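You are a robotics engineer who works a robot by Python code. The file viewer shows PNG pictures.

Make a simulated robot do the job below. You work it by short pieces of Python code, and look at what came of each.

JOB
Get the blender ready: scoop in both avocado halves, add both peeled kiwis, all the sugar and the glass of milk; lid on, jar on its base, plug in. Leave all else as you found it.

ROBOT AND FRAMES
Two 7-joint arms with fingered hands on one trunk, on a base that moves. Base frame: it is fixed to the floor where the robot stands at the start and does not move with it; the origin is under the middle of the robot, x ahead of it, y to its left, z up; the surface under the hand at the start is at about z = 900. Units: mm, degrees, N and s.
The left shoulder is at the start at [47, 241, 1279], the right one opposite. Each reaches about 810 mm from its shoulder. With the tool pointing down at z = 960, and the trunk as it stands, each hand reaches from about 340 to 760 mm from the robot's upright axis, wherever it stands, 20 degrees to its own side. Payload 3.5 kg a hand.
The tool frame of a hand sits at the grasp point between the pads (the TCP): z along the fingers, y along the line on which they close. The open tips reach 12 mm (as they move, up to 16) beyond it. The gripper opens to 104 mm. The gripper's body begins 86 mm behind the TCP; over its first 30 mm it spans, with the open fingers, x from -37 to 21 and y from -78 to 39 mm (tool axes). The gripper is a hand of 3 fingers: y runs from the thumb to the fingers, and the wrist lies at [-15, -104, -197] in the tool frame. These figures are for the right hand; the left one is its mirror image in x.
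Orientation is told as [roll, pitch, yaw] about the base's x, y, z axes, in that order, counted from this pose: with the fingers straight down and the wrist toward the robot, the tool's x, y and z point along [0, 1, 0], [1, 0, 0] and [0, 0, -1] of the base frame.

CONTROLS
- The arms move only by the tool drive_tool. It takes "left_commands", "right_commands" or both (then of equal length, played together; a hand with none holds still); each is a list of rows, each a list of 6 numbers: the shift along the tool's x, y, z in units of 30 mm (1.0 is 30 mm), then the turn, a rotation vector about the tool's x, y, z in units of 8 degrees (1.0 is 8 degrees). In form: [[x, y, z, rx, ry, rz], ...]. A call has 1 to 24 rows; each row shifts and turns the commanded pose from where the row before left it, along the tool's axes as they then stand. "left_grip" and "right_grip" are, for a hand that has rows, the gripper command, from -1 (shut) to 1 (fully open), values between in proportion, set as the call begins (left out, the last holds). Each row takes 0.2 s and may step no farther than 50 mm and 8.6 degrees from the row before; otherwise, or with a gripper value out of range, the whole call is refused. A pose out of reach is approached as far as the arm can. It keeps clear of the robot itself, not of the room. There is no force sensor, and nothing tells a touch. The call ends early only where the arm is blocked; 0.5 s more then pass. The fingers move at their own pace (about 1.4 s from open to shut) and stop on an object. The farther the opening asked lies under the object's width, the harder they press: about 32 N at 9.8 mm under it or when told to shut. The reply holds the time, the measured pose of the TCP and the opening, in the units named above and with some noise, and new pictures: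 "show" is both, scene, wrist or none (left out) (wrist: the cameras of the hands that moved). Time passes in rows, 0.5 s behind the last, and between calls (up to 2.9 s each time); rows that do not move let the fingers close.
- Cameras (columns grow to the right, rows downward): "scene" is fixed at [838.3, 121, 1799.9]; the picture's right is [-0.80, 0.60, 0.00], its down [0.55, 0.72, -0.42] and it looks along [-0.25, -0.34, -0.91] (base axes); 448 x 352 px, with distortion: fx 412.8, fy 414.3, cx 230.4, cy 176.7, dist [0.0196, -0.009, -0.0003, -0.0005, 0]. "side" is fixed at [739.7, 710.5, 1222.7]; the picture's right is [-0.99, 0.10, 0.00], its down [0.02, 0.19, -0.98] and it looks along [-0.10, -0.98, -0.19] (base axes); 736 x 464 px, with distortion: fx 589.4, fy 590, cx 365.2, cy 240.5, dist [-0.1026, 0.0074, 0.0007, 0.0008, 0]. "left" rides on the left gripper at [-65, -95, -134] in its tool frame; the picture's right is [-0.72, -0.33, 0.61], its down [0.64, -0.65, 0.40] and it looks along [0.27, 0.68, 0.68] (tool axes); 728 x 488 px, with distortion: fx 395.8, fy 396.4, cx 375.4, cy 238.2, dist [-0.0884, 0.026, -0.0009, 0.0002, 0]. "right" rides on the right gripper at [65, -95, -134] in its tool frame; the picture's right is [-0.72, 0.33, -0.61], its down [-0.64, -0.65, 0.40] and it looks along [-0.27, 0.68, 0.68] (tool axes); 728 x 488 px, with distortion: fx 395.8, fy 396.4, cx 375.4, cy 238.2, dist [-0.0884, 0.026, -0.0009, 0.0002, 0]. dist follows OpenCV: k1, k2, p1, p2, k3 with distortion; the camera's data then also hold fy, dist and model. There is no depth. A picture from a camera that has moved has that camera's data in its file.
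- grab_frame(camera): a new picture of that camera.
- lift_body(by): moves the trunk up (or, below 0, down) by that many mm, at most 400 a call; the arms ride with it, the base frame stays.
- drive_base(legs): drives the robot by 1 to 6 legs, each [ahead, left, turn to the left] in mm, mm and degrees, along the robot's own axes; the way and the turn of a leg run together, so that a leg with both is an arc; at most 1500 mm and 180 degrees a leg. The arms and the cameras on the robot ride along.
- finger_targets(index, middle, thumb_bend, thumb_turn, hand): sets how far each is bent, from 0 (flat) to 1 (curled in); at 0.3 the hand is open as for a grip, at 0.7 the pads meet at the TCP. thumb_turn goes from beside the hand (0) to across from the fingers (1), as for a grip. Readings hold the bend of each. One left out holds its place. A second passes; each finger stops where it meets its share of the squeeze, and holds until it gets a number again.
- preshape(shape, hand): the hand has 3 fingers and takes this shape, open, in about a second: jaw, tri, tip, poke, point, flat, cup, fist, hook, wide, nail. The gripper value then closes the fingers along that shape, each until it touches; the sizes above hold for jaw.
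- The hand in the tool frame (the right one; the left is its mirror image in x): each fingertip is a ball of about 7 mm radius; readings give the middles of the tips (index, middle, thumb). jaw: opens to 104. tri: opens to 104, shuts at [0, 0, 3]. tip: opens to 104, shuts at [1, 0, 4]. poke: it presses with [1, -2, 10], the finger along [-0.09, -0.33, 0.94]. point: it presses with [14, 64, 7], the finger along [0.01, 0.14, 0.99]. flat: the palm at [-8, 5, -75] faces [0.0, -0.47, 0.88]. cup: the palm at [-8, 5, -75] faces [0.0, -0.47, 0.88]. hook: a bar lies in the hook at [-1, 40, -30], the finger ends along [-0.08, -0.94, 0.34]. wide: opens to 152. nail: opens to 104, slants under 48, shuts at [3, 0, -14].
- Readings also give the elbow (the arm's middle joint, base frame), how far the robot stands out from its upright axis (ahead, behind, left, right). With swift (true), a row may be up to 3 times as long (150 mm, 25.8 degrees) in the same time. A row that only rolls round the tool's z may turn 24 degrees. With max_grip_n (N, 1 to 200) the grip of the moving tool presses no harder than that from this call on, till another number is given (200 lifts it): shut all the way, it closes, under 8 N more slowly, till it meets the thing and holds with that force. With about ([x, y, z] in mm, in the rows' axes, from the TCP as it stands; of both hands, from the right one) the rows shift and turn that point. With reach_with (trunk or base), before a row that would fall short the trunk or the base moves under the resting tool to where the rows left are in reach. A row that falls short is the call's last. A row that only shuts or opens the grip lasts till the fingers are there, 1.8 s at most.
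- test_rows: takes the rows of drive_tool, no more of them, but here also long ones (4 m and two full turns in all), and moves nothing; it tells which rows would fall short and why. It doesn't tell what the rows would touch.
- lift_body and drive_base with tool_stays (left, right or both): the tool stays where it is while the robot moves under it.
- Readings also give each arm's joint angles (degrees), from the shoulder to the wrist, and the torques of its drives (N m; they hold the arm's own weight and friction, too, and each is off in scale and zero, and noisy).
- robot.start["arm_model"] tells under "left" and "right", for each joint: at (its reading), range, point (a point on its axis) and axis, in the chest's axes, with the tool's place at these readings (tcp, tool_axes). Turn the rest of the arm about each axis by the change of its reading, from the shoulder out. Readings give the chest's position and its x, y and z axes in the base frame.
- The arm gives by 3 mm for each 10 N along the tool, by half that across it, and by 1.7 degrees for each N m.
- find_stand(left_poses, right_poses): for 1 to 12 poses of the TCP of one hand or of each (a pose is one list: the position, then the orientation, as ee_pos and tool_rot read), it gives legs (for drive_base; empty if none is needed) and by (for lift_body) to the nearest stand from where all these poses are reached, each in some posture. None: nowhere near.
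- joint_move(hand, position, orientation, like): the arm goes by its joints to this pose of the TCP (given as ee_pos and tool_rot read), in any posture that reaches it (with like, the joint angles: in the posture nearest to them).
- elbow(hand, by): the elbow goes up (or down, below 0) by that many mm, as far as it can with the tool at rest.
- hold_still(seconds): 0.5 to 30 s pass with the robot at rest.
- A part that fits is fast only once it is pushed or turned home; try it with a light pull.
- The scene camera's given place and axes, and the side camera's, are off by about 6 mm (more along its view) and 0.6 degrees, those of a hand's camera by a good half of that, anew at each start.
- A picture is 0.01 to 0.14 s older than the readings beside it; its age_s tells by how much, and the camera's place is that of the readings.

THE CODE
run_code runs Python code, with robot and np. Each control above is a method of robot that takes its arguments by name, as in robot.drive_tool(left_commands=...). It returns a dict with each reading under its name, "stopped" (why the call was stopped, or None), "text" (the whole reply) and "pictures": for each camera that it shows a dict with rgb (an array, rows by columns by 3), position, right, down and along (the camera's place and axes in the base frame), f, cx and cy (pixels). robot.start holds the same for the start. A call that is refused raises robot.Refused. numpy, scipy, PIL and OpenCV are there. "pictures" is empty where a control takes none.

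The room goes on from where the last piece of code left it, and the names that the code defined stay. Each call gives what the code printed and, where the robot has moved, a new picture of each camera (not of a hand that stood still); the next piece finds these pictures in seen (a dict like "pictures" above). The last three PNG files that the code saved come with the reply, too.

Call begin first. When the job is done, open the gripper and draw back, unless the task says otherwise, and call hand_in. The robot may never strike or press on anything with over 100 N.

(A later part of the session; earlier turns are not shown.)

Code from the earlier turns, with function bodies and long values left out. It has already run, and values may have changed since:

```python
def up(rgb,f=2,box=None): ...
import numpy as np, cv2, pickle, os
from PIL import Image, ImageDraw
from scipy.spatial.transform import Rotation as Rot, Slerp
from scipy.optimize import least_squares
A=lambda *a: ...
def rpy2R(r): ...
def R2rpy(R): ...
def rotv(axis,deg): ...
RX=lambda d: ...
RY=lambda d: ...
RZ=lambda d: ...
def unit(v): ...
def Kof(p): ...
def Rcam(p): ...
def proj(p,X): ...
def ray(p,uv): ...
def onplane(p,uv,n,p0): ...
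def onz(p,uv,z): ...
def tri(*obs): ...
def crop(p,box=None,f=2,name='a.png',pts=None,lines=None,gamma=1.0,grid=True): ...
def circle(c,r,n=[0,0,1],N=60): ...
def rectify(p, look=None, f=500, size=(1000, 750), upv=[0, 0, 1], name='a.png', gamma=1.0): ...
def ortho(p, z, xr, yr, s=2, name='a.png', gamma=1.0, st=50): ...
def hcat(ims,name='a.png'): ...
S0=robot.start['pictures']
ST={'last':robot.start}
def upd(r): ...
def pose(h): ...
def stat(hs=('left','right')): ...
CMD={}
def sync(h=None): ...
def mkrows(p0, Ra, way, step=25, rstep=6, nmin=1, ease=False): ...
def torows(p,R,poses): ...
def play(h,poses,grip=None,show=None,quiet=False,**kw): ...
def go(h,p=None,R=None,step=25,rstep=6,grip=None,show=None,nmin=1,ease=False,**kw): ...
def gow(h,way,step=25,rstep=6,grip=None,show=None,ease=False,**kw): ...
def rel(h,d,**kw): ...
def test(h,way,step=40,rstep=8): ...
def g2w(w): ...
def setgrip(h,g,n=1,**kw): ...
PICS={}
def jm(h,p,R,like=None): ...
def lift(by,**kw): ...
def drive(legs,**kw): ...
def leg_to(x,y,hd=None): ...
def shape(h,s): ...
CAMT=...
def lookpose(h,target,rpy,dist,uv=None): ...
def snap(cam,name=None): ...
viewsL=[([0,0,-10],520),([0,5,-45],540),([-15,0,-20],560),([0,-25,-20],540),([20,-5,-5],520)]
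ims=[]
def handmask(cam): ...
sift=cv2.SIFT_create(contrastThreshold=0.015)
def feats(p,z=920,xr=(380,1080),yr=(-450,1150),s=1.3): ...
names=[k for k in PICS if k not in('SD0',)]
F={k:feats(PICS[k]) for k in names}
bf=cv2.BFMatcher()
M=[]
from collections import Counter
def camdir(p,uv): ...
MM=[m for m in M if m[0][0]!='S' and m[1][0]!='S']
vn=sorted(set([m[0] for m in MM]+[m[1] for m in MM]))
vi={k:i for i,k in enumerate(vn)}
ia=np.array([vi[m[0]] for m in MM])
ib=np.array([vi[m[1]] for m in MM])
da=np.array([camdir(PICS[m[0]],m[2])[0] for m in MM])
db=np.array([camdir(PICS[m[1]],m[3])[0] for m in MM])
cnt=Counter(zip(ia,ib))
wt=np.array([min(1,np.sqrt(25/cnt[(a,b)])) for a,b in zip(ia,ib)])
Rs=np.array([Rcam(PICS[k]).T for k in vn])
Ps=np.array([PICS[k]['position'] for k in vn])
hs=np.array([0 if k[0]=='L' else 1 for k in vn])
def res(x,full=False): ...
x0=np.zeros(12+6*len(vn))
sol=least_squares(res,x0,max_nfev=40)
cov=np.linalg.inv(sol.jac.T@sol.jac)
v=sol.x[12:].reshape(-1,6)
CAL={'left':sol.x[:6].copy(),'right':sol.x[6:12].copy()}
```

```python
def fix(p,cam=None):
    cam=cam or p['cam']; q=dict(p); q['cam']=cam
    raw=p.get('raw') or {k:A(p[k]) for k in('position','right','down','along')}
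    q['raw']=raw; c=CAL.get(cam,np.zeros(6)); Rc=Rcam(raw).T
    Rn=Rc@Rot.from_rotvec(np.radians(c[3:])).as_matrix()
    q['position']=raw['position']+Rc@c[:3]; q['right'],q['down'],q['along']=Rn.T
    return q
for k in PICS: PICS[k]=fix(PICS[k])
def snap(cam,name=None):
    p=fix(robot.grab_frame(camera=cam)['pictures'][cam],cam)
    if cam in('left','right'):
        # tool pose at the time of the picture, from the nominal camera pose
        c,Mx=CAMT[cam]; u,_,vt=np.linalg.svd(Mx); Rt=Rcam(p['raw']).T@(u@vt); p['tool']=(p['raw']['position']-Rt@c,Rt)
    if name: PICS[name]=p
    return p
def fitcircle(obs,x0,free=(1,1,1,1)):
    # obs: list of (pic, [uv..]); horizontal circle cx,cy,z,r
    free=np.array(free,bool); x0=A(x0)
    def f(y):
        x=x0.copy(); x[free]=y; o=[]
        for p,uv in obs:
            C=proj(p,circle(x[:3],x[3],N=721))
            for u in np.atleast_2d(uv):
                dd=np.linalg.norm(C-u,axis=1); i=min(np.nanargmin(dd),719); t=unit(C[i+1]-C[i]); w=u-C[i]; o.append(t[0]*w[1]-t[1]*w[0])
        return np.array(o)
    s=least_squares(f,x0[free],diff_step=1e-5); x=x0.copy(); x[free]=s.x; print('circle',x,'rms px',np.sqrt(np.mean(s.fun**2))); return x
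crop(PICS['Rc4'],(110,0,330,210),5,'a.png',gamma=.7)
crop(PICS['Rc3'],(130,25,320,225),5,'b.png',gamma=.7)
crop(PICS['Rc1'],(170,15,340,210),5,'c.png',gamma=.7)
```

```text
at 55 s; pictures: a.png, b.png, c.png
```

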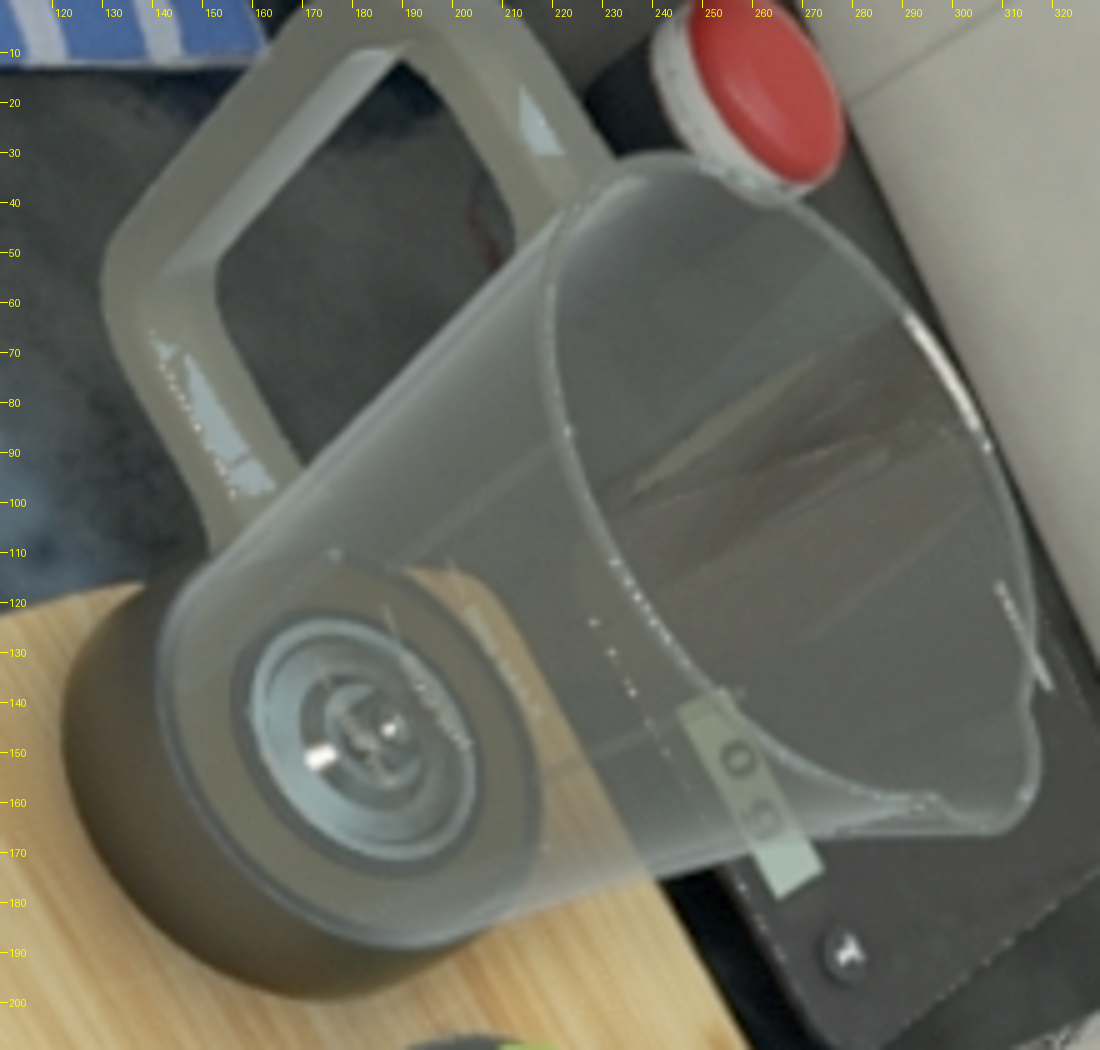

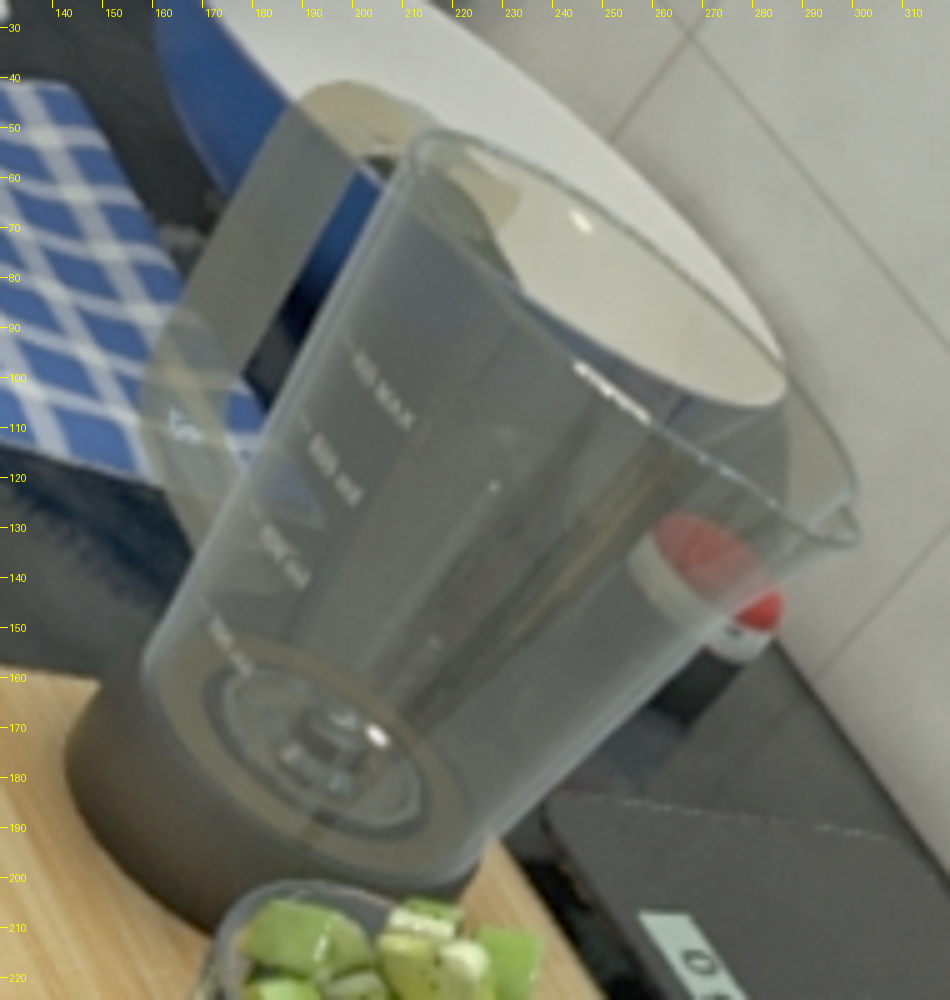

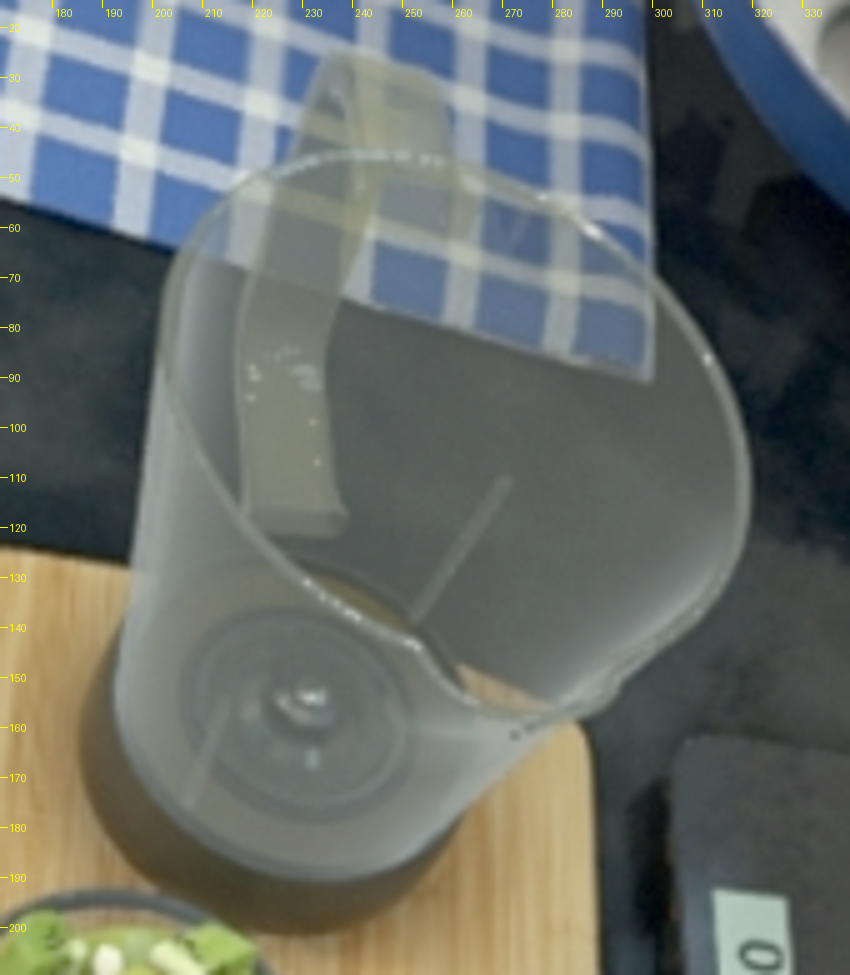

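```python
def U(box,f,pts): return A(pts)/f+A(box[:2])-0.5
P=PICS
rim=fitcircle([(P['Rc4'],U((110,0),5,[(549,320),(568,432),(620,570),(700,675),(800,760),(1030,620),(985,445),(910,318),(790,207),(650,160)])),
 (P['Rc3'],U((130,25),5,[(440,134),(560,180),(700,280),(790,370),(582,369),(640,410),(430,205)])),
 (P['Rc1'],U((170,15),5,[(370,154),(240,183),(165,330),(230,500),(310,585),(590,230),(708,358),(745,480),(700,610)]))],[585,740,1100,65])
foot=fitcircle([(P['Rc4'],U((110,0),5,[(62,740),(100,865),(200,965),(330,1000),(420,980)])),
 (P['Rc3'],U((130,25),5,[(66,770),(110,855),(200,925)])),
 (P['Rc1'],U((170,15),5,[(80,740),(130,870),(290,935),(400,900)]))],[585,740,915,55])
# heights of planes from matches
Z=np.array([tri((P[m[0]],m[2]),(P[m[1]],m[3]))[0] for m in MM if m[0][0]=='R' and m[1][0]=='R'])
for nm,(x0,x1,y0,y1) in dict(board=(470,530,470,700),towel=(400,650,900,1050),counter=(620,900,-300,330)).items():
    s=Z[(Z[:,0]>x0)&(Z[:,0]<x1)&(Z[:,1]>y0)&(Z[:,1]<y1)]; print(nm,len(s),np.percentile(s[:,2],[10,25,50,75,90]))
print('spout',tri((P['Rc4'],U((110,0),5,(1018,815))),(P['Rc3'],U((130,25),5,(856,538)))))
def planeview(p,o,ex,ey,ur,vr,s=4,name=None,gamma=1,st=20):
    us=np.arange(ur[0],ur[1],1/s); vs=np.arange(vr[1],vr[0],-1/s); Uu,V=np.meshgrid(us,vs)
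    Pp=A(o)+Uu.ravel()[:,None]*A(ex)+V.ravel()[:,None]*A(ey)
    uv=np.nan_to_num(proj(p,Pp),nan=-100).reshape(*Uu.shape,2).astype(np.float32)
    rgb=cv2.remap(p['rgb'],uv[...,0],uv[...,1],cv2.INTER_CUBIC); rgb=(255*(rgb/255.)**gamma).astype(np.uint8)
    im=Image.fromarray(rgb); d=ImageDraw.Draw(im)
    for u in np.arange(np.ceil(ur[0]/st)*st,ur[1],st):
        d.text(((u-ur[0])*s-6,2),'%d'%u,fill=(255,255,0))
        for v in np.arange(np.ceil(vr[0]/st)*st,vr[1],st):
            x=(u-ur[0])*s; y=(vr[1]-v)*s; d.line([x-2,y,x+2,y],fill=(255,0,0)); d.line([x,y-2,x,y+2],fill=(255,0,0))
    for v in np.arange(np.ceil(vr[0]/st)*st,vr[1],st): d.text((2,(vr[1]-v)*s-5),'%d'%v,fill=(255,255,0))
    if name: im.save(name)
    return im
hcat([ortho(P[k],rim[2]-20,(480,680),(640,900),2,None,gamma=.7,st=20) for k in('Rc1','Lc1','L4')],'a.png')
ortho(P['R7'],900,(380,1000),(-50,800),1.4,'b.png',gamma=.8)
```

```text
circle [ 580.83  734.67 1091.11   60.72] rms px 0.9279483199916836
circle [579.9  733.61 918.37  50.12] rms px 0.8708867306675325
board 1820 [912.7  916.05 917.88 922.02 928.35]
towel 81 [897.19 898.34 901.07 905.84 909.91]
counter 3 [908.17 908.95 910.26 936.02 951.48]
spout (array([ 600.91,  665.03, 1092.71]), [0.8, 0.8])
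at 55 s; pictures: a.png, b.png
```

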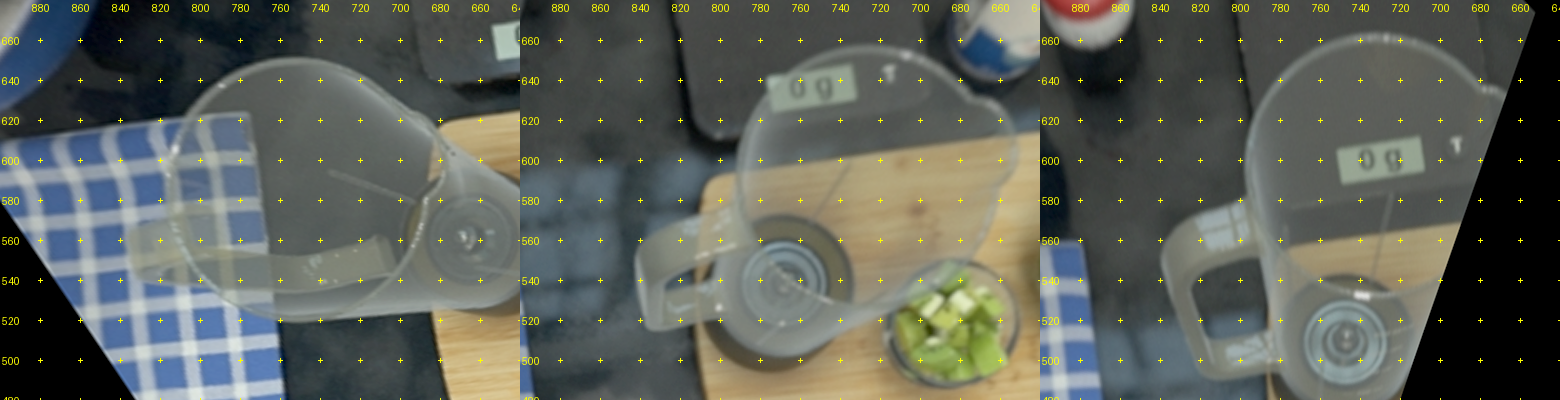

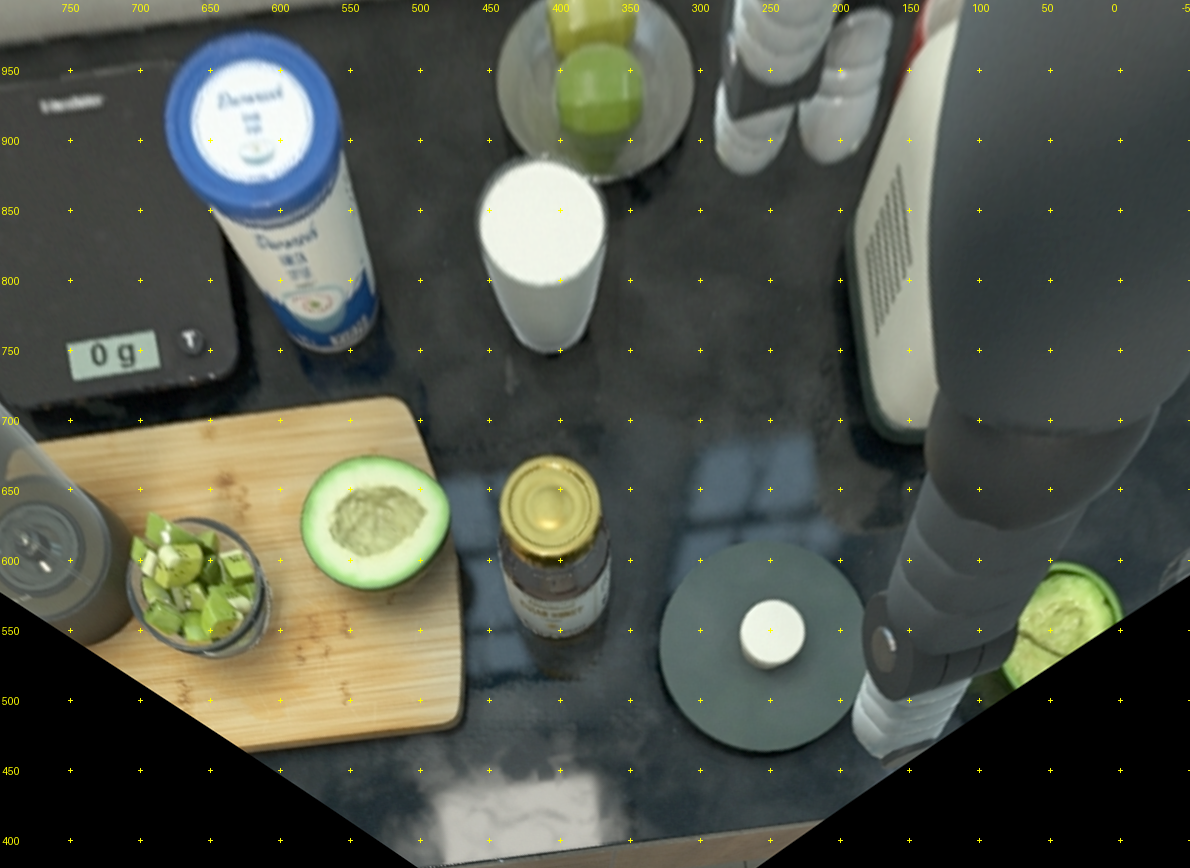

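```python
JAR=A(580.5,734.3,917); hd=A(np.cos(np.radians(106.3)),np.sin(np.radians(106.3)),0)
hcat([planeview(P[k],[580.5,734.3,0],hd,[0,0,1],(-80,130),(900,1110),2.4,None,.7) for k in('Rc4','Lc4','Lc0')],'a.png')
for z in (930,936,942):
    pass
ims=[ortho(P[k],z,(470,600),(0,130),3,None,st=20) for z in(936,) for k in('R3','L0','L1','SC0')]
hcat(ims,'b.png')
ims=[ortho(P[k],z,(530,660),(450,580),3,None,st=20) for z in(952,) for k in('R5','Rc1','Rc3','Lc1')]
hcat(ims,'c.png')
```

```text
at 55 s; pictures: a.png, b.png, c.png
```

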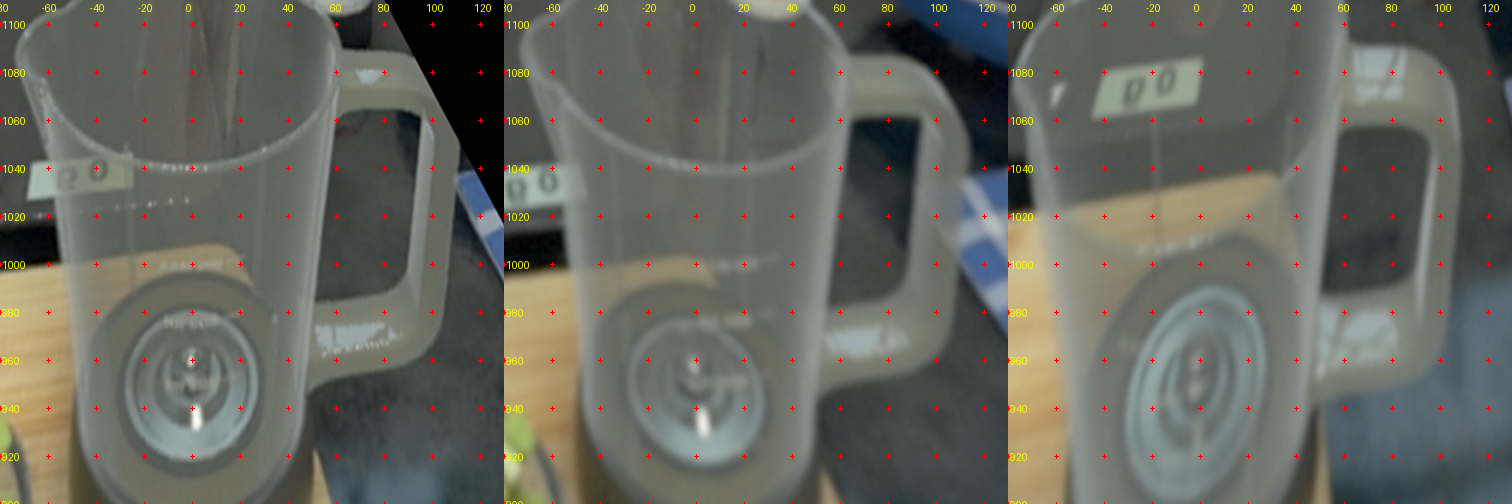

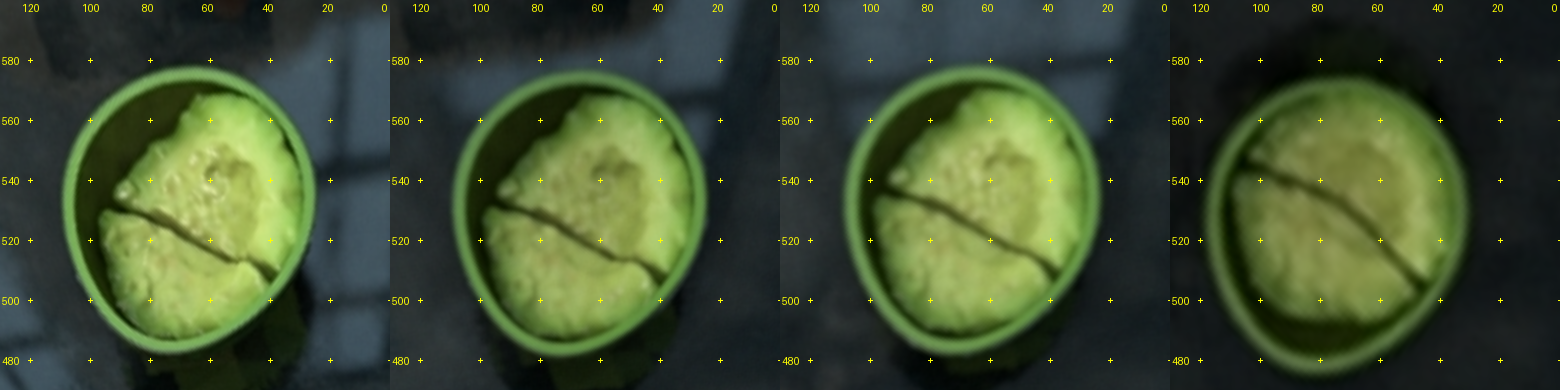

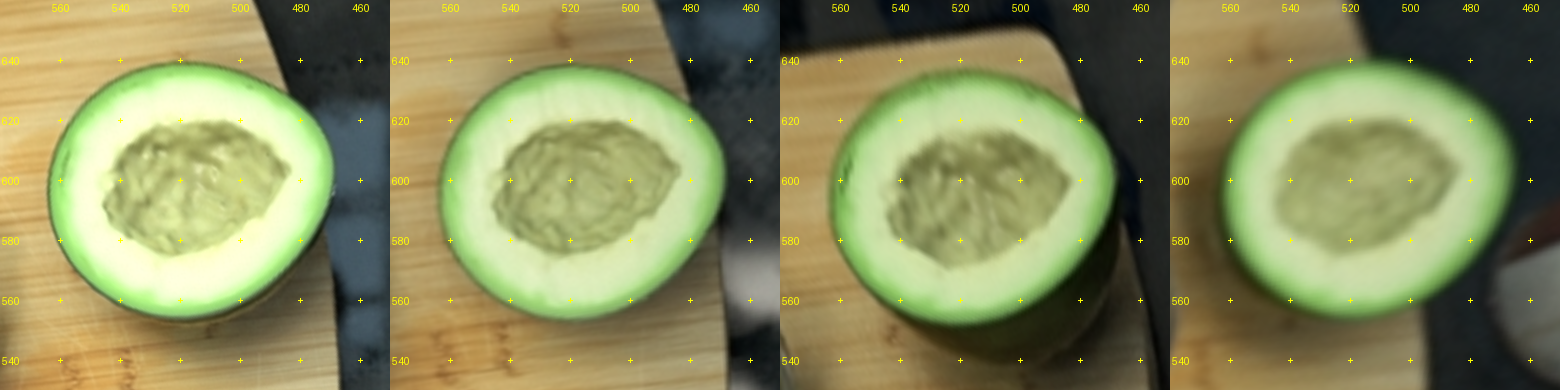

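```python
lib3=r'''
AM=robot.start['arm_model']
def _rod(a,t):
    K=np.array([[0,-a[2],a[1]],[a[2],0,-a[0]],[-a[1],a[0],0]]); return np.eye(3)+np.sin(t)*K+(1-np.cos(t))*K@K
AMn={h:dict(at=A(m['at']),rng=A(m['range']),pt=A(m['point']),ax=np.array([unit(a) for a in m['axis']]),tcp=A(m['tcp']),Rt=A(m['tool_axes']).T) for h,m in AM.items()}
def chest_now():
    r=ST['last']; return A(r['chest position']),A(r['chest axes']).T
CHT=[(1280.4,29.1,4.3),(1430.1,9.1,0.98)]
def chest_at(x,y,hd,z):
    T=np.array(sorted(CHT)); dx=np.interp(z,T[:,0],T[:,1]); pt=np.interp(z,T[:,0],T[:,2])
    return A(x,y,0)+RZ(hd)@A(dx,0,z), RZ(hd)@RY(pt)
def fk(h,q,ch=None):
    m=AMn[h]; cp,cR=ch or chest_now(); R=cR.copy(); t=cp.copy(); pts=[]; axs=[]
    for i in range(7):
        pts.append(R@m['pt'][i]+t); axs.append(R@m['ax'][i])
        Ri=_rod(m['ax'][i],np.radians(q[i]-m['at'][i])); t=t+R@(m['pt'][i]-Ri@m['pt'][i]); R=R@Ri
    return R@m['tcp']+t,R@m['Rt'],np.array(pts),np.array(axs)
def ik(h,p,R,q0,ch=None,it=80,center=0.0,margin=2):
    m=AMn[h]; q=A(q0).copy(); lo,hi=m['rng'][:,0]+margin,m['rng'][:,1]-margin; ch=ch or chest_now(); mid=(lo+hi)/2; hw=(hi-lo)/2
    for k in range(it):
        pp,RR,pts,axs=fk(h,q,ch); e=np.r_[A(p)-pp,Rot.from_matrix(R@RR.T).as_rotvec()*200]
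        if np.linalg.norm(e)<0.2 and (center==0 or k>25): break
        J=np.r_[np.cross(axs,pp-pts).T,axs.T*200]; act=np.ones(7)
        for _ in range(2):
            Ja=J*act; Jp=Ja.T@np.linalg.inv(Ja@Ja.T+25*np.eye(6)); dq=np.degrees(Jp@e)
            if center and k<it-15: dq+=act*((np.eye(7)-Jp@Ja)@(-center*((q-mid)/hw)**5*10))
            act=np.where(((q<=lo+1e-6)&(dq<0))|((q>=hi-1e-6)&(dq>0)),0,act)
        s=min(1,15/max(abs(dq).max(),1e-9)); q=np.clip(q+dq*s,lo,hi)
    return q,np.linalg.norm(e)
def qnow(h): return A(ST['last'][h+'_joint angles'])
def marg(h,q): m=AMn[h]; return float(np.minimum(q-m['rng'][:,0],m['rng'][:,1]-q).min())
def iks(h,p,R,ch=None,n=10,seed=0,show=3):
    if np.ndim(R)==1: R=rpy2R(R)
    rs=np.random.RandomState(seed); m=AMn[h]; out=[]
    for i in range(n):
        q0=m['at'] if i==0 else (qnow(h) if i==1 else rs.uniform(m['rng'][:,0]*.7,m['rng'][:,1]*.7))
        q,e=ik(h,p,R,q0,ch,center=1.0)
        if e<1 and all(abs(q-o[1]).max()>25 for o in out): out.append((marg(h,q),q,fk(h,q,ch)[2][3]))
    out.sort(key=lambda o:-o[0])
    for o in out[:show]: print('  m %.0f'%o[0],np.round(o[1]),'elb',np.round(o[2]))
    if show and not out: print('  none')
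    return out
'''
open('lib3.py','w').write(lib3); exec(lib3)
for h in('left','right'):
    pp,RR,pts,_=fk(h,qnow(h)); print(pp-pose(h)[0],R2rpy(RR),pts[3],ST['last'][h+'_elbow'],RR.T@(pts[5]-pp))
sc=P['SC0']
print('bin',onz(sc,A([(352,142),(383,140),(328,128)]),0),'robot base',onz(sc,A([(323,195),(375,154),(420,260)]),200))
print('edge',onz(P['R7'],A([(2,325),(222,484)]),900),onz(P['R3'],A([(2,160),(300,405)]),900))
print('wall',onz(P['R2'],A([(165,0),(411,305)]),900),onz(P['R1'],A([(413,151),(343,400),(240,2)]),900))
print(robot.find_stand(right_poses=[[1024,-230,905,0,-10,15]])['text'])
```

```text
[-1.09 -0.5  -1.41] [ 0.02 -0.11  9.46] [  77.52 1035.92 1417.46] [74.5, 1036.4, 1419.0] [  15.1  -104.46 -197.18]
[-1.81 -0.64 -1.35] [-0.27  0.28 10.26] [ 224.53   44.   1395.96] [227.3, 44.8, 1397.7] [ -15.05 -104.41 -197.22]
bin [[-265.03 -332.11    0.  ]
 [-396.31 -247.06    0.  ]
 [-224.98 -464.3     0.  ]] robot base [[ 131.86 -171.41  200.  ]
 [-180.39 -177.75  200.  ]
 [  15.78  257.61  200.  ]]
edge [[379.41 496.97 900.  ]
 [411.49 222.01 900.  ]] [[414.39 197.97 900.  ]
 [448.51 -86.35 900.  ]]
wall [[ 991.24  637.43  900.  ]
 [1078.54  -81.98  900.  ]] [[1113.93 -390.65  900.  ]
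 [ 587.12 -462.17  900.  ]
 [1064.39   36.28  900.  ]]
legs: [[150.0, -750.0, 0.0], [0.0, 0.0, 30.0]]
by: -400.0
at 55 s; pictures: scene, side
```

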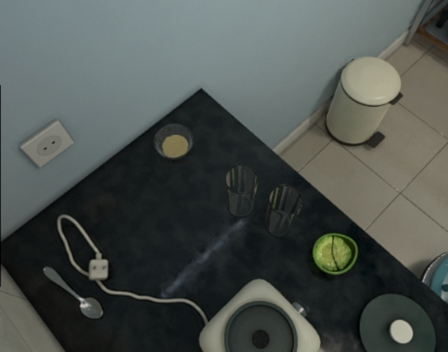

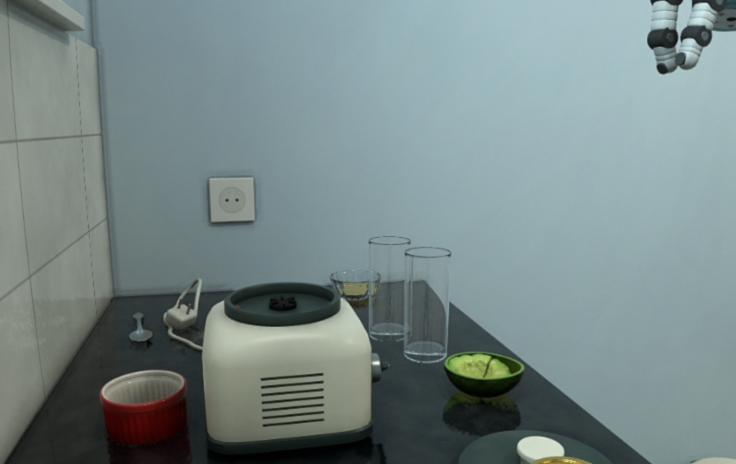

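```python
CA=6.85; Uc=RZ(CA)@A(1,0,0); Vc=RZ(CA)@A(0,1,0)
def C(u,v,z=0): return Uc*u+Vc*v+A(0,0,z)
def toC(p): return RZ(-CA)@A(p)
print(ST['last']['stands out'])
CHT+= [(1180,55,8.0)]  # guess, replaced later
for (u,v,hd,z) in [(140,-40,30,1280),(140,-40,30,1180),(140,-80,37,1230),(140,0,45,1180),(140,-100,25,1200)]:
    b=C(u,v); ch=chest_at(b[0],b[1],hd,z); print(u,v,hd,z)
    for o in ([0,-20,15],[0,-35,15]):
        out=iks('right',[1024,-230,905],o,ch,n=4,show=0)
        print('  ',o,[(round(a[0]),np.round(a[1]).tolist(),np.round(toC(a[2])).tolist()) for a in out[:1]])
```

```text
[517.0, 240.0, 580.0, 560.0]
140 -40 30 1280
   [0, -20, 15] []
   [0, -35, 15] []
140 -40 30 1180
   [0, -20, 15] [(41, [55.0, 43.0, -2.0, 43.0, 47.0, -42.0, -21.0], [551.0, -347.0, 1046.0])]
   [0, -35, 15] [(51, [61.0, 63.0, -65.0, 53.0, 23.0, -3.0, 60.0], [528.0, -415.0, 1090.0])]
140 -80 37 1230
   [0, -20, 15] [(43, [42.0, 45.0, 2.0, 45.0, 47.0, -35.0, -16.0], [549.0, -369.0, 1072.0])]
   [0, -35, 15] [(50, [30.0, 50.0, -8.0, 52.0, 58.0, -11.0, -9.0], [520.0, -402.0, 1060.0])]
140 0 45 1180
   [0, -20, 15] [(46, [21.0, 60.0, 28.0, 48.0, 63.0, -43.0, -28.0], [557.0, -318.0, 1045.0])]
   [0, -35, 15] [(53, [-9.0, 82.0, -9.0, 55.0, 57.0, 10.0, 39.0], [542.0, -369.0, 1124.0])]
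140 -100 25 1200
   [0, -20, 15] [(33, [63.0, 30.0, -12.0, 35.0, 39.0, -36.0, -15.0], [549.0, -375.0, 1072.0])]
   [0, -35, 15] [(45, [63.0, 46.0, -60.0, 47.0, 16.0, -8.0, 56.0], [528.0, -437.0, 1080.0])]
at 55 s; pictures: none, as the robot has not moved
```

```python
def elbow(h,by):
    r=upd(robot.elbow(hand=h,by=float(by))); return r
def RB(a,l,z):
    bx,by,bh=ST['last']['robot x, y, heading']; return A(bx,by,0)+RZ(bh)@A(a,l,z)
def hdg(): return ST['last']['robot x, y, heading'][2]
go('right',RB(470,-200,1270),[0,-15,hdg()]); elbow('right',-150)
go('left',RB(470,200,1270),[0,-15,hdg()]); elbow('left',-150)
stat(); print(ST['last']['stands out'])
b=C(60,-40); drive([leg_to(b[0],b[1],7)]); stat(); print(ST['last']['stands out'])
```

```text
right at [ 464.3  361.9 1270.4] [ -0.2 -14.9   6.5] w 103.5 err [-0.22 -3.49  0.4 ] [-0.2   0.08 -0.05]
left at [ 419.   761.4 1268.5] [  0.  -14.9   6.1] w 103.7 err [-0.24 -1.42 -1.5 ] [-0.01  0.1  -0.4 ]
left [419.3, 761.6, 1269.0] [-0.2, -14.9, 6.1] w 103.7 q [42.0, 34.0, -28.6, 131.1, 24.0, -102.0, 43.0] elb [145.0, 929.9, 1247.3]
right [462.0, 361.1, 1270.3] [-0.2, -14.8, 6.5] w 103.5 q [39.2, 29.5, -24.2, 131.7, 20.4, -105.0, 37.7] elb [231.4, 157.0, 1228.7]
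t 60.6 base [-25.1, 510.9, 6.5] chest [-18.7, 510.0, 1425.6]
[540.0, 240.0, 471.0, 450.0]
base [68.2, -32.5, 7.2]
left [509.5, 224.1, 1269.2] [-0.2, -14.8, 7.1] w 103.7 q [42.1, 34.2, -28.8, 131.1, 23.9, -101.9, 43.1] elb [229.7, 387.0, 1247.5]
right [558.8, -175.2, 1270.3] [-0.1, -14.8, 7.3] w 103.5 q [39.2, 29.5, -24.2, 131.7, 20.4, -105.0, 37.7] elb [329.3, -381.2, 1227.6]
t 64.1 base [68.2, -32.5, 7.2] chest [76.0, -34.1, 1424.7]
[540.0, 240.0, 471.0, 450.0]
at 64 s; pictures: scene, right, left, side
```

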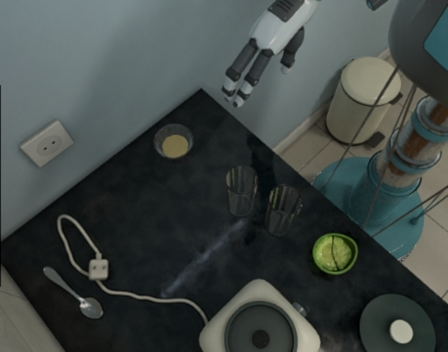

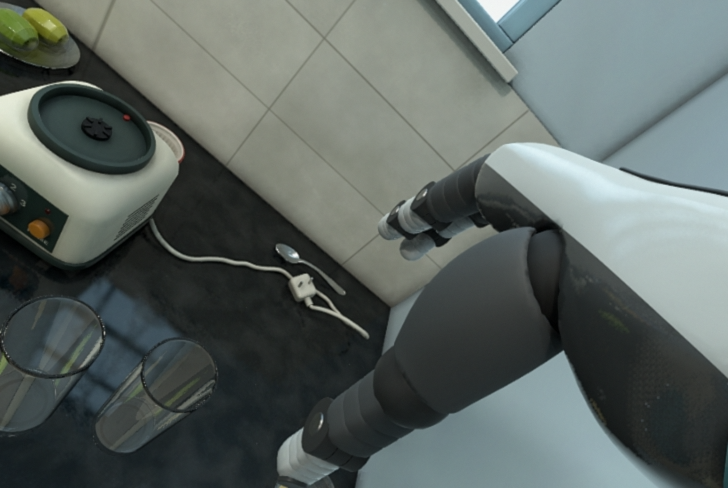

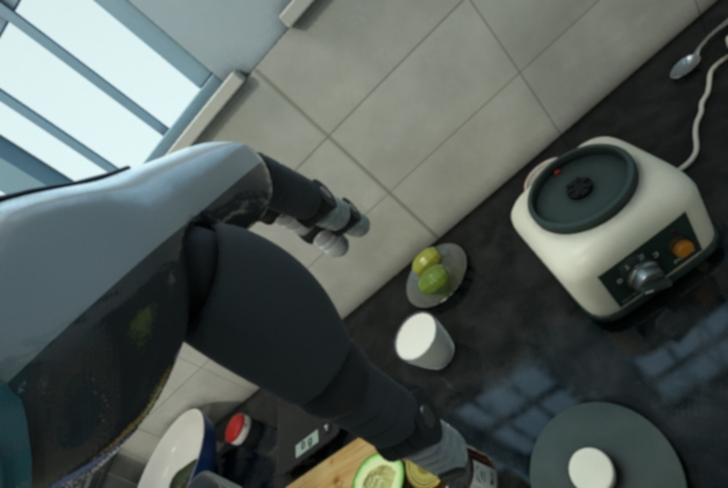

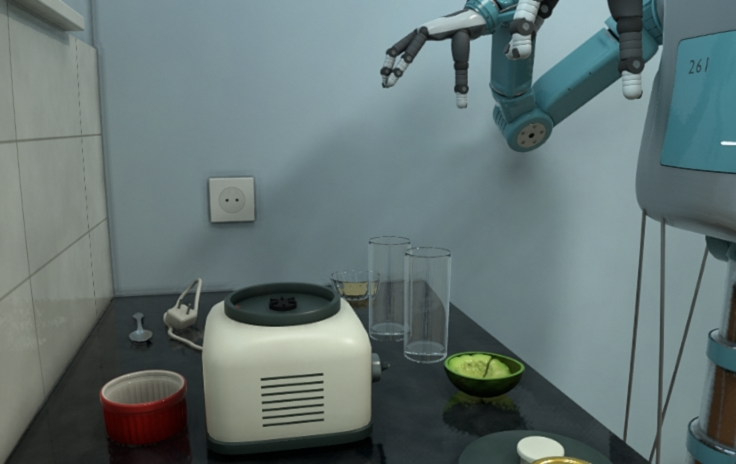

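```python
snap('right','R8'); snap('left','L6')
drive([[0,0,28]]); b=C(145,-70); drive([leg_to(b[0],b[1],35)]); stat(); print(toC(RB(0,0,0)),ST['last']['stands out'])
p,R=lookpose('right',[985,-215,910],[0,-5,15],400); print(p,toC(p))
test('right',[(p,R)])
```

```text
base [70.6, -34.8, 35.3]
base [149.3, -51.5, 34.8]
left [423.6, 379.5, 1270.3] [0.0, -14.9, 34.4] w 103.7 q [42.1, 34.2, -28.8, 131.1, 23.9, -101.8, 43.1] elb [98.7, 397.9, 1247.1]
right [651.2, 47.9, 1270.3] [-0.1, -14.8, 34.8] w 103.5 q [39.2, 29.5, -24.2, 131.7, 20.4, -105.0, 37.8] elb [541.4, -242.0, 1231.0]
t 67.4 base [149.3, -51.5, 34.8] chest [157.5, -50.2, 1425.4]
[142.09 -68.94   0.  ] [541.0, 240.0, 471.0, 451.0]
[ 854.56 -336.26 1085.  ] [ 808.35 -435.78 1085.  ]
every row is in reach
right fingertips at the last pose, as now bent (base frame): [[908.0, -315.0, 1088.0], [914.0, -331.0, 1087.0], [797.0, -351.0, 1079.0]]
at 67 s; pictures: scene, right, left, side
```

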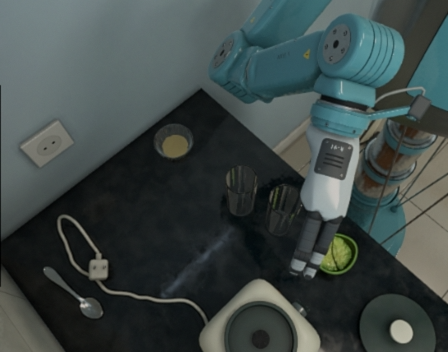

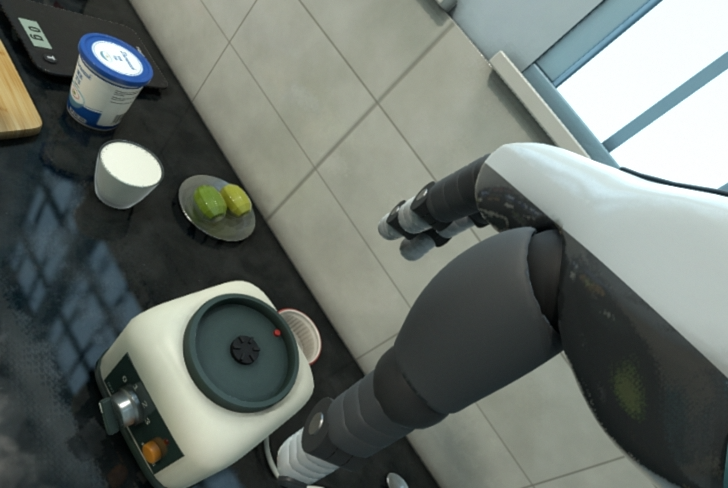

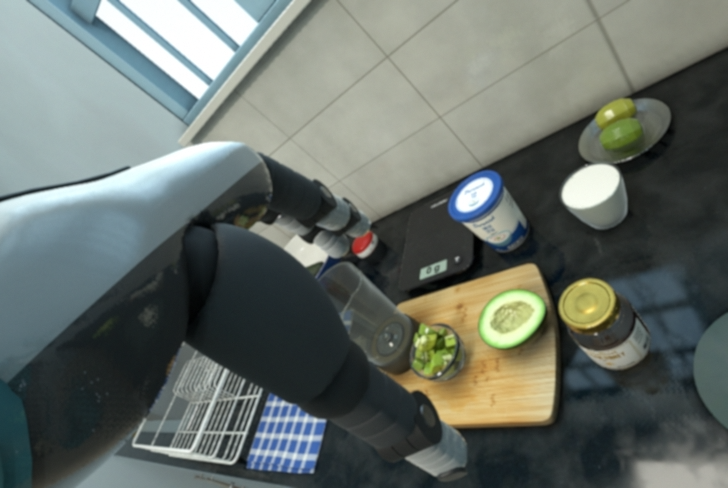

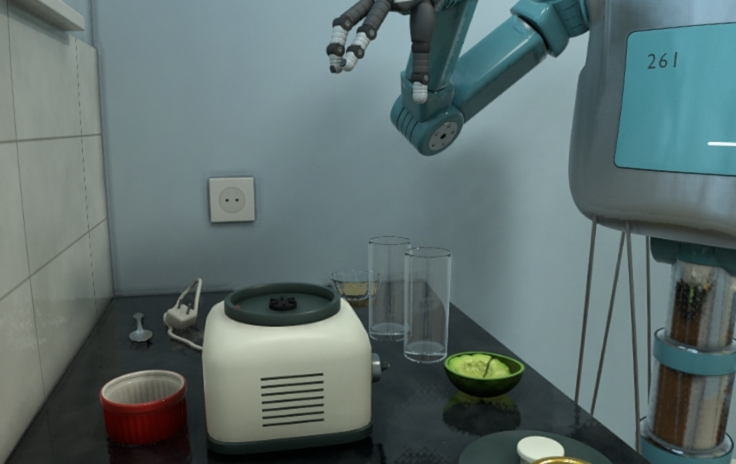

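```python
snap('right','R9'); snap('left','L7')
lib4=r'''
OBS={'glass1':(612,-141,38,1052),'glass2':(567,-50,38,1052),'sugar':(655,-357,42,950),'base':(767,114,110,1048),'avoA':(530,67,48,938),'lid':(533,255,72,945),
 'honey':(571,397,38,1006),'milk':(778,402,42,985),'yog':(786,562,52,1015),'avoB':(597,516,48,954),'kbowl':(556,643,42,985),'jar':(580.5,734.3,66,1093),'jarh':(553,828,20,1085),'plate':(925,368,66,950),'ramekin':(925,160,42,950)}
def handsph(h,w=104):
    s=1 if h=='right' else -1; k=w/104
    L=[((-15,-104,-197),48),((-12,-80,-165),42),((-8,-55,-135),40),((-6,-28,-108),32),((-3,0,-88),30),((-2,25,-70),26),((-2,38+12*k,-45),21),((-2,22+38*k,-18),17),((-2,7+52*k,3),15),
       ((0,-38-6*k,-70),22),((0,-26-30*k,-35),14),((0,-8-52*k,2),9),((70,-102,-142),24),((35,-90,-150),14)]
    return [(A(s*c[0],c[1],c[2]),r) for c,r in L]
def armsph(h,p,R,pts,w=104):
    S=[(p+R@c,r,'hand%d'%i) for i,(c,r) in enumerate(handsph(h,w))]
    if pts is not None:
        for t in np.linspace(0,1,6): S.append((pts[3]+(pts[5]-pts[3])*t,52-8*t,'fore%.1f'%t))
        for t in np.linspace(0,.8,4): S.append((pts[1]+(pts[3]-pts[1])*t,55,'upper'))
    return S
def clear(S,skip=()):
    o={}
    def put(k,d,n):
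        if k not in skip and (k not in o or d<o[k][0]): o[k]=(round(float(d)),n)
    for c,r,n in S:
        u,v,z=toC(c); put('wallB',1060-u-r,n); put('wallR',v+524-r,n)
        put('counter',np.hypot(max(435-u,0),max(z-900,0))-r,n)
        for k,(x,y,rr,zt) in OBS.items():
            dr=np.hypot(c[0]-x,c[1]-y)-rr; dz=c[2]-zt
            put(k,(np.hypot(max(dr,0),max(dz,0)) if max(dr,dz)>0 else max(dr,dz))-r,n)
    return o
def simpath(h,way,ch=None,q0=None,start=None,w=104,thr=45,skip=()):
    way=[(x[0],rpy2R(x[1]) if (x[1] is not None and np.ndim(x[1])==1) else x[1]) for x in way]
    q=qnow(h) if q0 is None else A(q0); best={}; worst=0; mm=999
    for p,R in mkrows(*(start or CMD[h]),way,25,6):
        q,e=ik(h,p,R,q,ch,it=30,margin=0); worst=max(worst,e); mm=min(mm,marg(h,q)); pts=fk(h,q,ch)[2]
        for k,v in clear(armsph(h,p,R,pts,w),skip).items():
            if k not in best or v[0]<best[k][0]: best[k]=v
    print('sim',h,'err %.1f minmarg %.0f'%(worst,mm),'q',np.round(q),'elbC',np.round(toC(pts[3])),{k:v for k,v in best.items() if v[0]<thr}); return q
def clearnow(h,thr=60,w=None):
    p,R=pose(h); pts=fk(h,qnow(h))[2]; o=clear(armsph(h,p,R,pts,w or ST['last'][h+'_gripper_width'])); print(h,'clear',{k:v for k,v in o.items() if v[0]<thr})
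def hh(pl,Rl,pr,Rr,wl=84,wr=12):
    a=armsph('left',pl,Rl,None,wl); b=armsph('right',pr,Rr,None,wr)
    return min((round(float(np.linalg.norm(c-d)-r-s)),n,m) for c,r,n in a for d,s,m in b)
'''
open('lib4.py','w').write(lib4); exec(lib4)
way=[(C(780,-280,1200),[0,-10,15]),(C(830,-340,1100),[0,-5,5])]
simpath('right',way); test('right',way)
```

```text
sim right err 0.0 minmarg 12 q [ 13.  46.   8.  89.  28. -68.  24.] elbC [ 447. -432. 1229.] {'wallR': (20, 'fore0.0')}
every row is in reach
right fingertips at the last pose, as now bent (base frame): [[921.0, -227.0, 1103.0], [924.0, -244.0, 1102.0], [805.0, -243.0, 1094.0]]
at 67 s; pictures: scene, side
```

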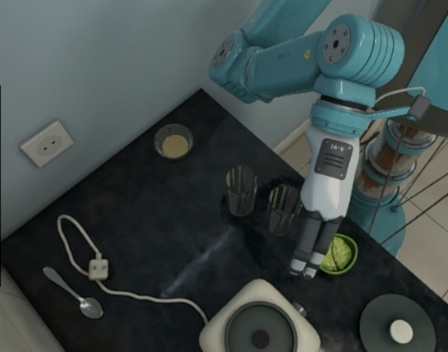

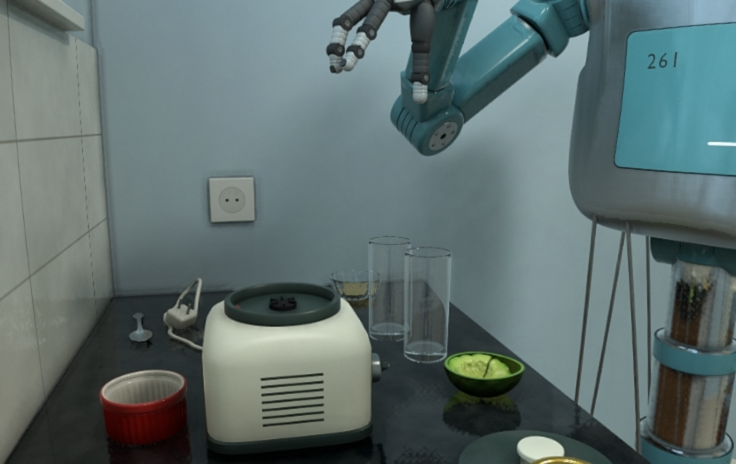

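```python
def E(h='right'): print('   elbow C',toC(ST['last'][h+'_elbow']),'q',ST['last'][h+'_joint angles'])
go('right',C(780,-170,1220),[0,-10,25]); E()
go('right',C(820,-260,1170),[0,-8,15]); E()
if toC(ST['last']['right_elbow'])[1]<-390: elbow('right',-40); E()
go('right',C(840,-330,1110),[0,-5,8]); E(); clearnow('right')
q=snap('right','R10'); 
```

```text
right at [ 792.8  -76.6 1221.7] [ -0.2 -10.1  25. ] w 103.5 err [-1.91 -0.84  1.7 ] [-0.14 -0.17 -0.03]
   elbow C [ 489.14 -393.65 1242.6 ] q [28.4, 43.7, -5.6, 110.9, 31.3, -85.3, 25.8]
right at [ 845.  -160.5 1169.8] [ 0.2 -8.1 15. ] w 103.5 err [-0.16 -0.16 -0.2 ] [ 0.22 -0.05  0.03]
   elbow C [ 468.05 -421.63 1238.7 ] q [20.5, 46.9, 1.6, 99.2, 30.7, -75.7, 24.2]
   elbow C [ 465.01 -368.19 1204.8 ] q [22.6, 33.5, 12.6, 99.3, 21.9, -82.0, 11.1]
right at [ 871.7 -228.1 1110.1] [ 0.2 -4.9  8.2] w 103.5 err [-1.66 -0.64  0.1 ] [0.18 0.13 0.22]
   elbow C [ 456.03 -384.23 1206.7 ] q [19.6, 35.4, 17.0, 86.3, 22.1, -72.9, 8.6]
right clear {}
at 74 s; pictures: scene, right, side
```

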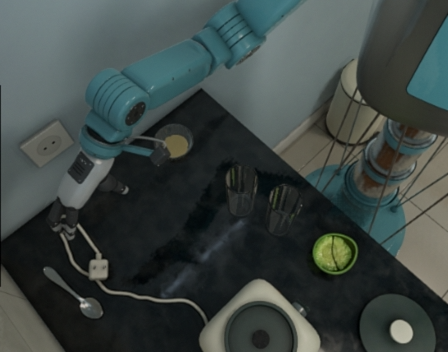

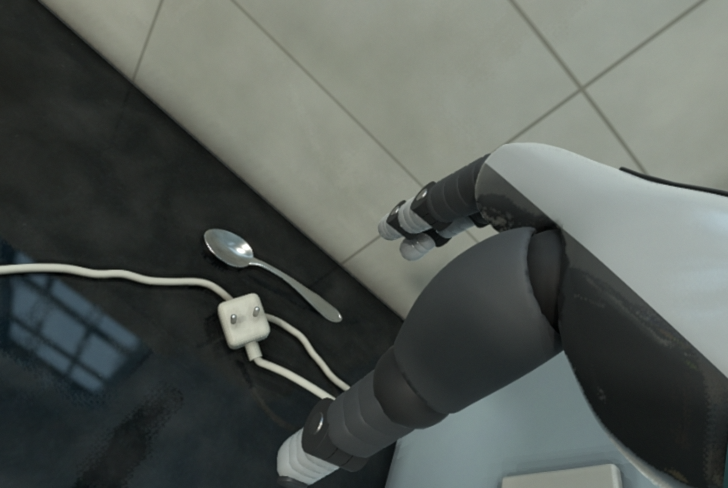

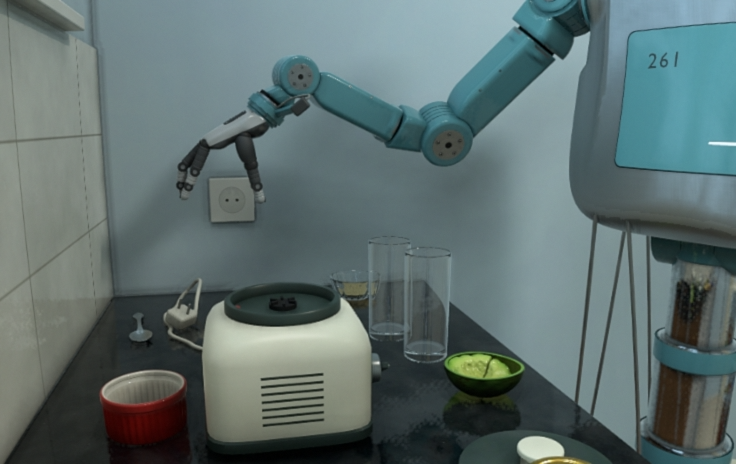

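```python
go('right',C(850,-250,1130),[0,-5,-15]); E(); snap('right','R11')
r=lift(-140,tool_stays='right'); stat(); E(); print(ST['last']['chest axes'])
go('right',C(900,-340,1040),[0,0,5]); E(); clearnow('right'); upd(robot.hold_still(seconds=.5)); snap('right','R12')
crop(P['R12'],(130,120,380,370),4,'a.png',gamma=.8); crop(P['R11'],None,1.5,'b.png',gamma=.8)
```

```text
right at [ 872.6 -146.3 1131.6] [ -0.1  -4.9 -15.1] w 103.5 err [-1.15  0.54  1.6 ] [-0.07  0.12 -0.11]
   elbow C [ 486.41 -298.14 1207.  ] q [33.0, 23.4, 5.0, 85.1, -7.5, -86.4, 36.1]
left [421.0, 380.0, 1130.2] [-0.1, -14.9, 34.4] w 103.7 q [40.3, 28.1, -22.3, 135.5, 19.7, -107.8, 36.8] elb [126.5, 383.3, 1081.7]
right [872.5, -145.5, 1131.9] [-0.1, -4.9, -14.9] w 103.5 q [49.8, 27.2, 5.0, 94.4, -5.7, -107.3, 27.7] elb [579.4, -217.4, 1116.0]
t 77.8 base [149.7, -51.6, 34.8] chest [173.1, -38.7, 1284.6]
   elbow C [ 549.33 -284.95 1116.  ] q [49.8, 27.2, 5.0, 94.4, -5.7, -107.3, 27.7]
[[0.8179, 0.5708, -0.0727], [-0.5723, 0.82, 0.0], [0.0596, 0.0416, 0.9974]]
right at [ 935.7 -230.9 1039.6] [ 0.  -0.1  4.6] w 103.5 err [ 1.57 -0.67 -0.4 ] [ 0.01 -0.1  -0.4 ]
   elbow C [ 542.29 -344.44 1122.3 ] q [44.9, 36.6, 15.7, 70.0, 16.1, -82.8, 2.0]
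right clear {}
at 80 s; pictures: scene, right, left, side, a.png, b.png
```

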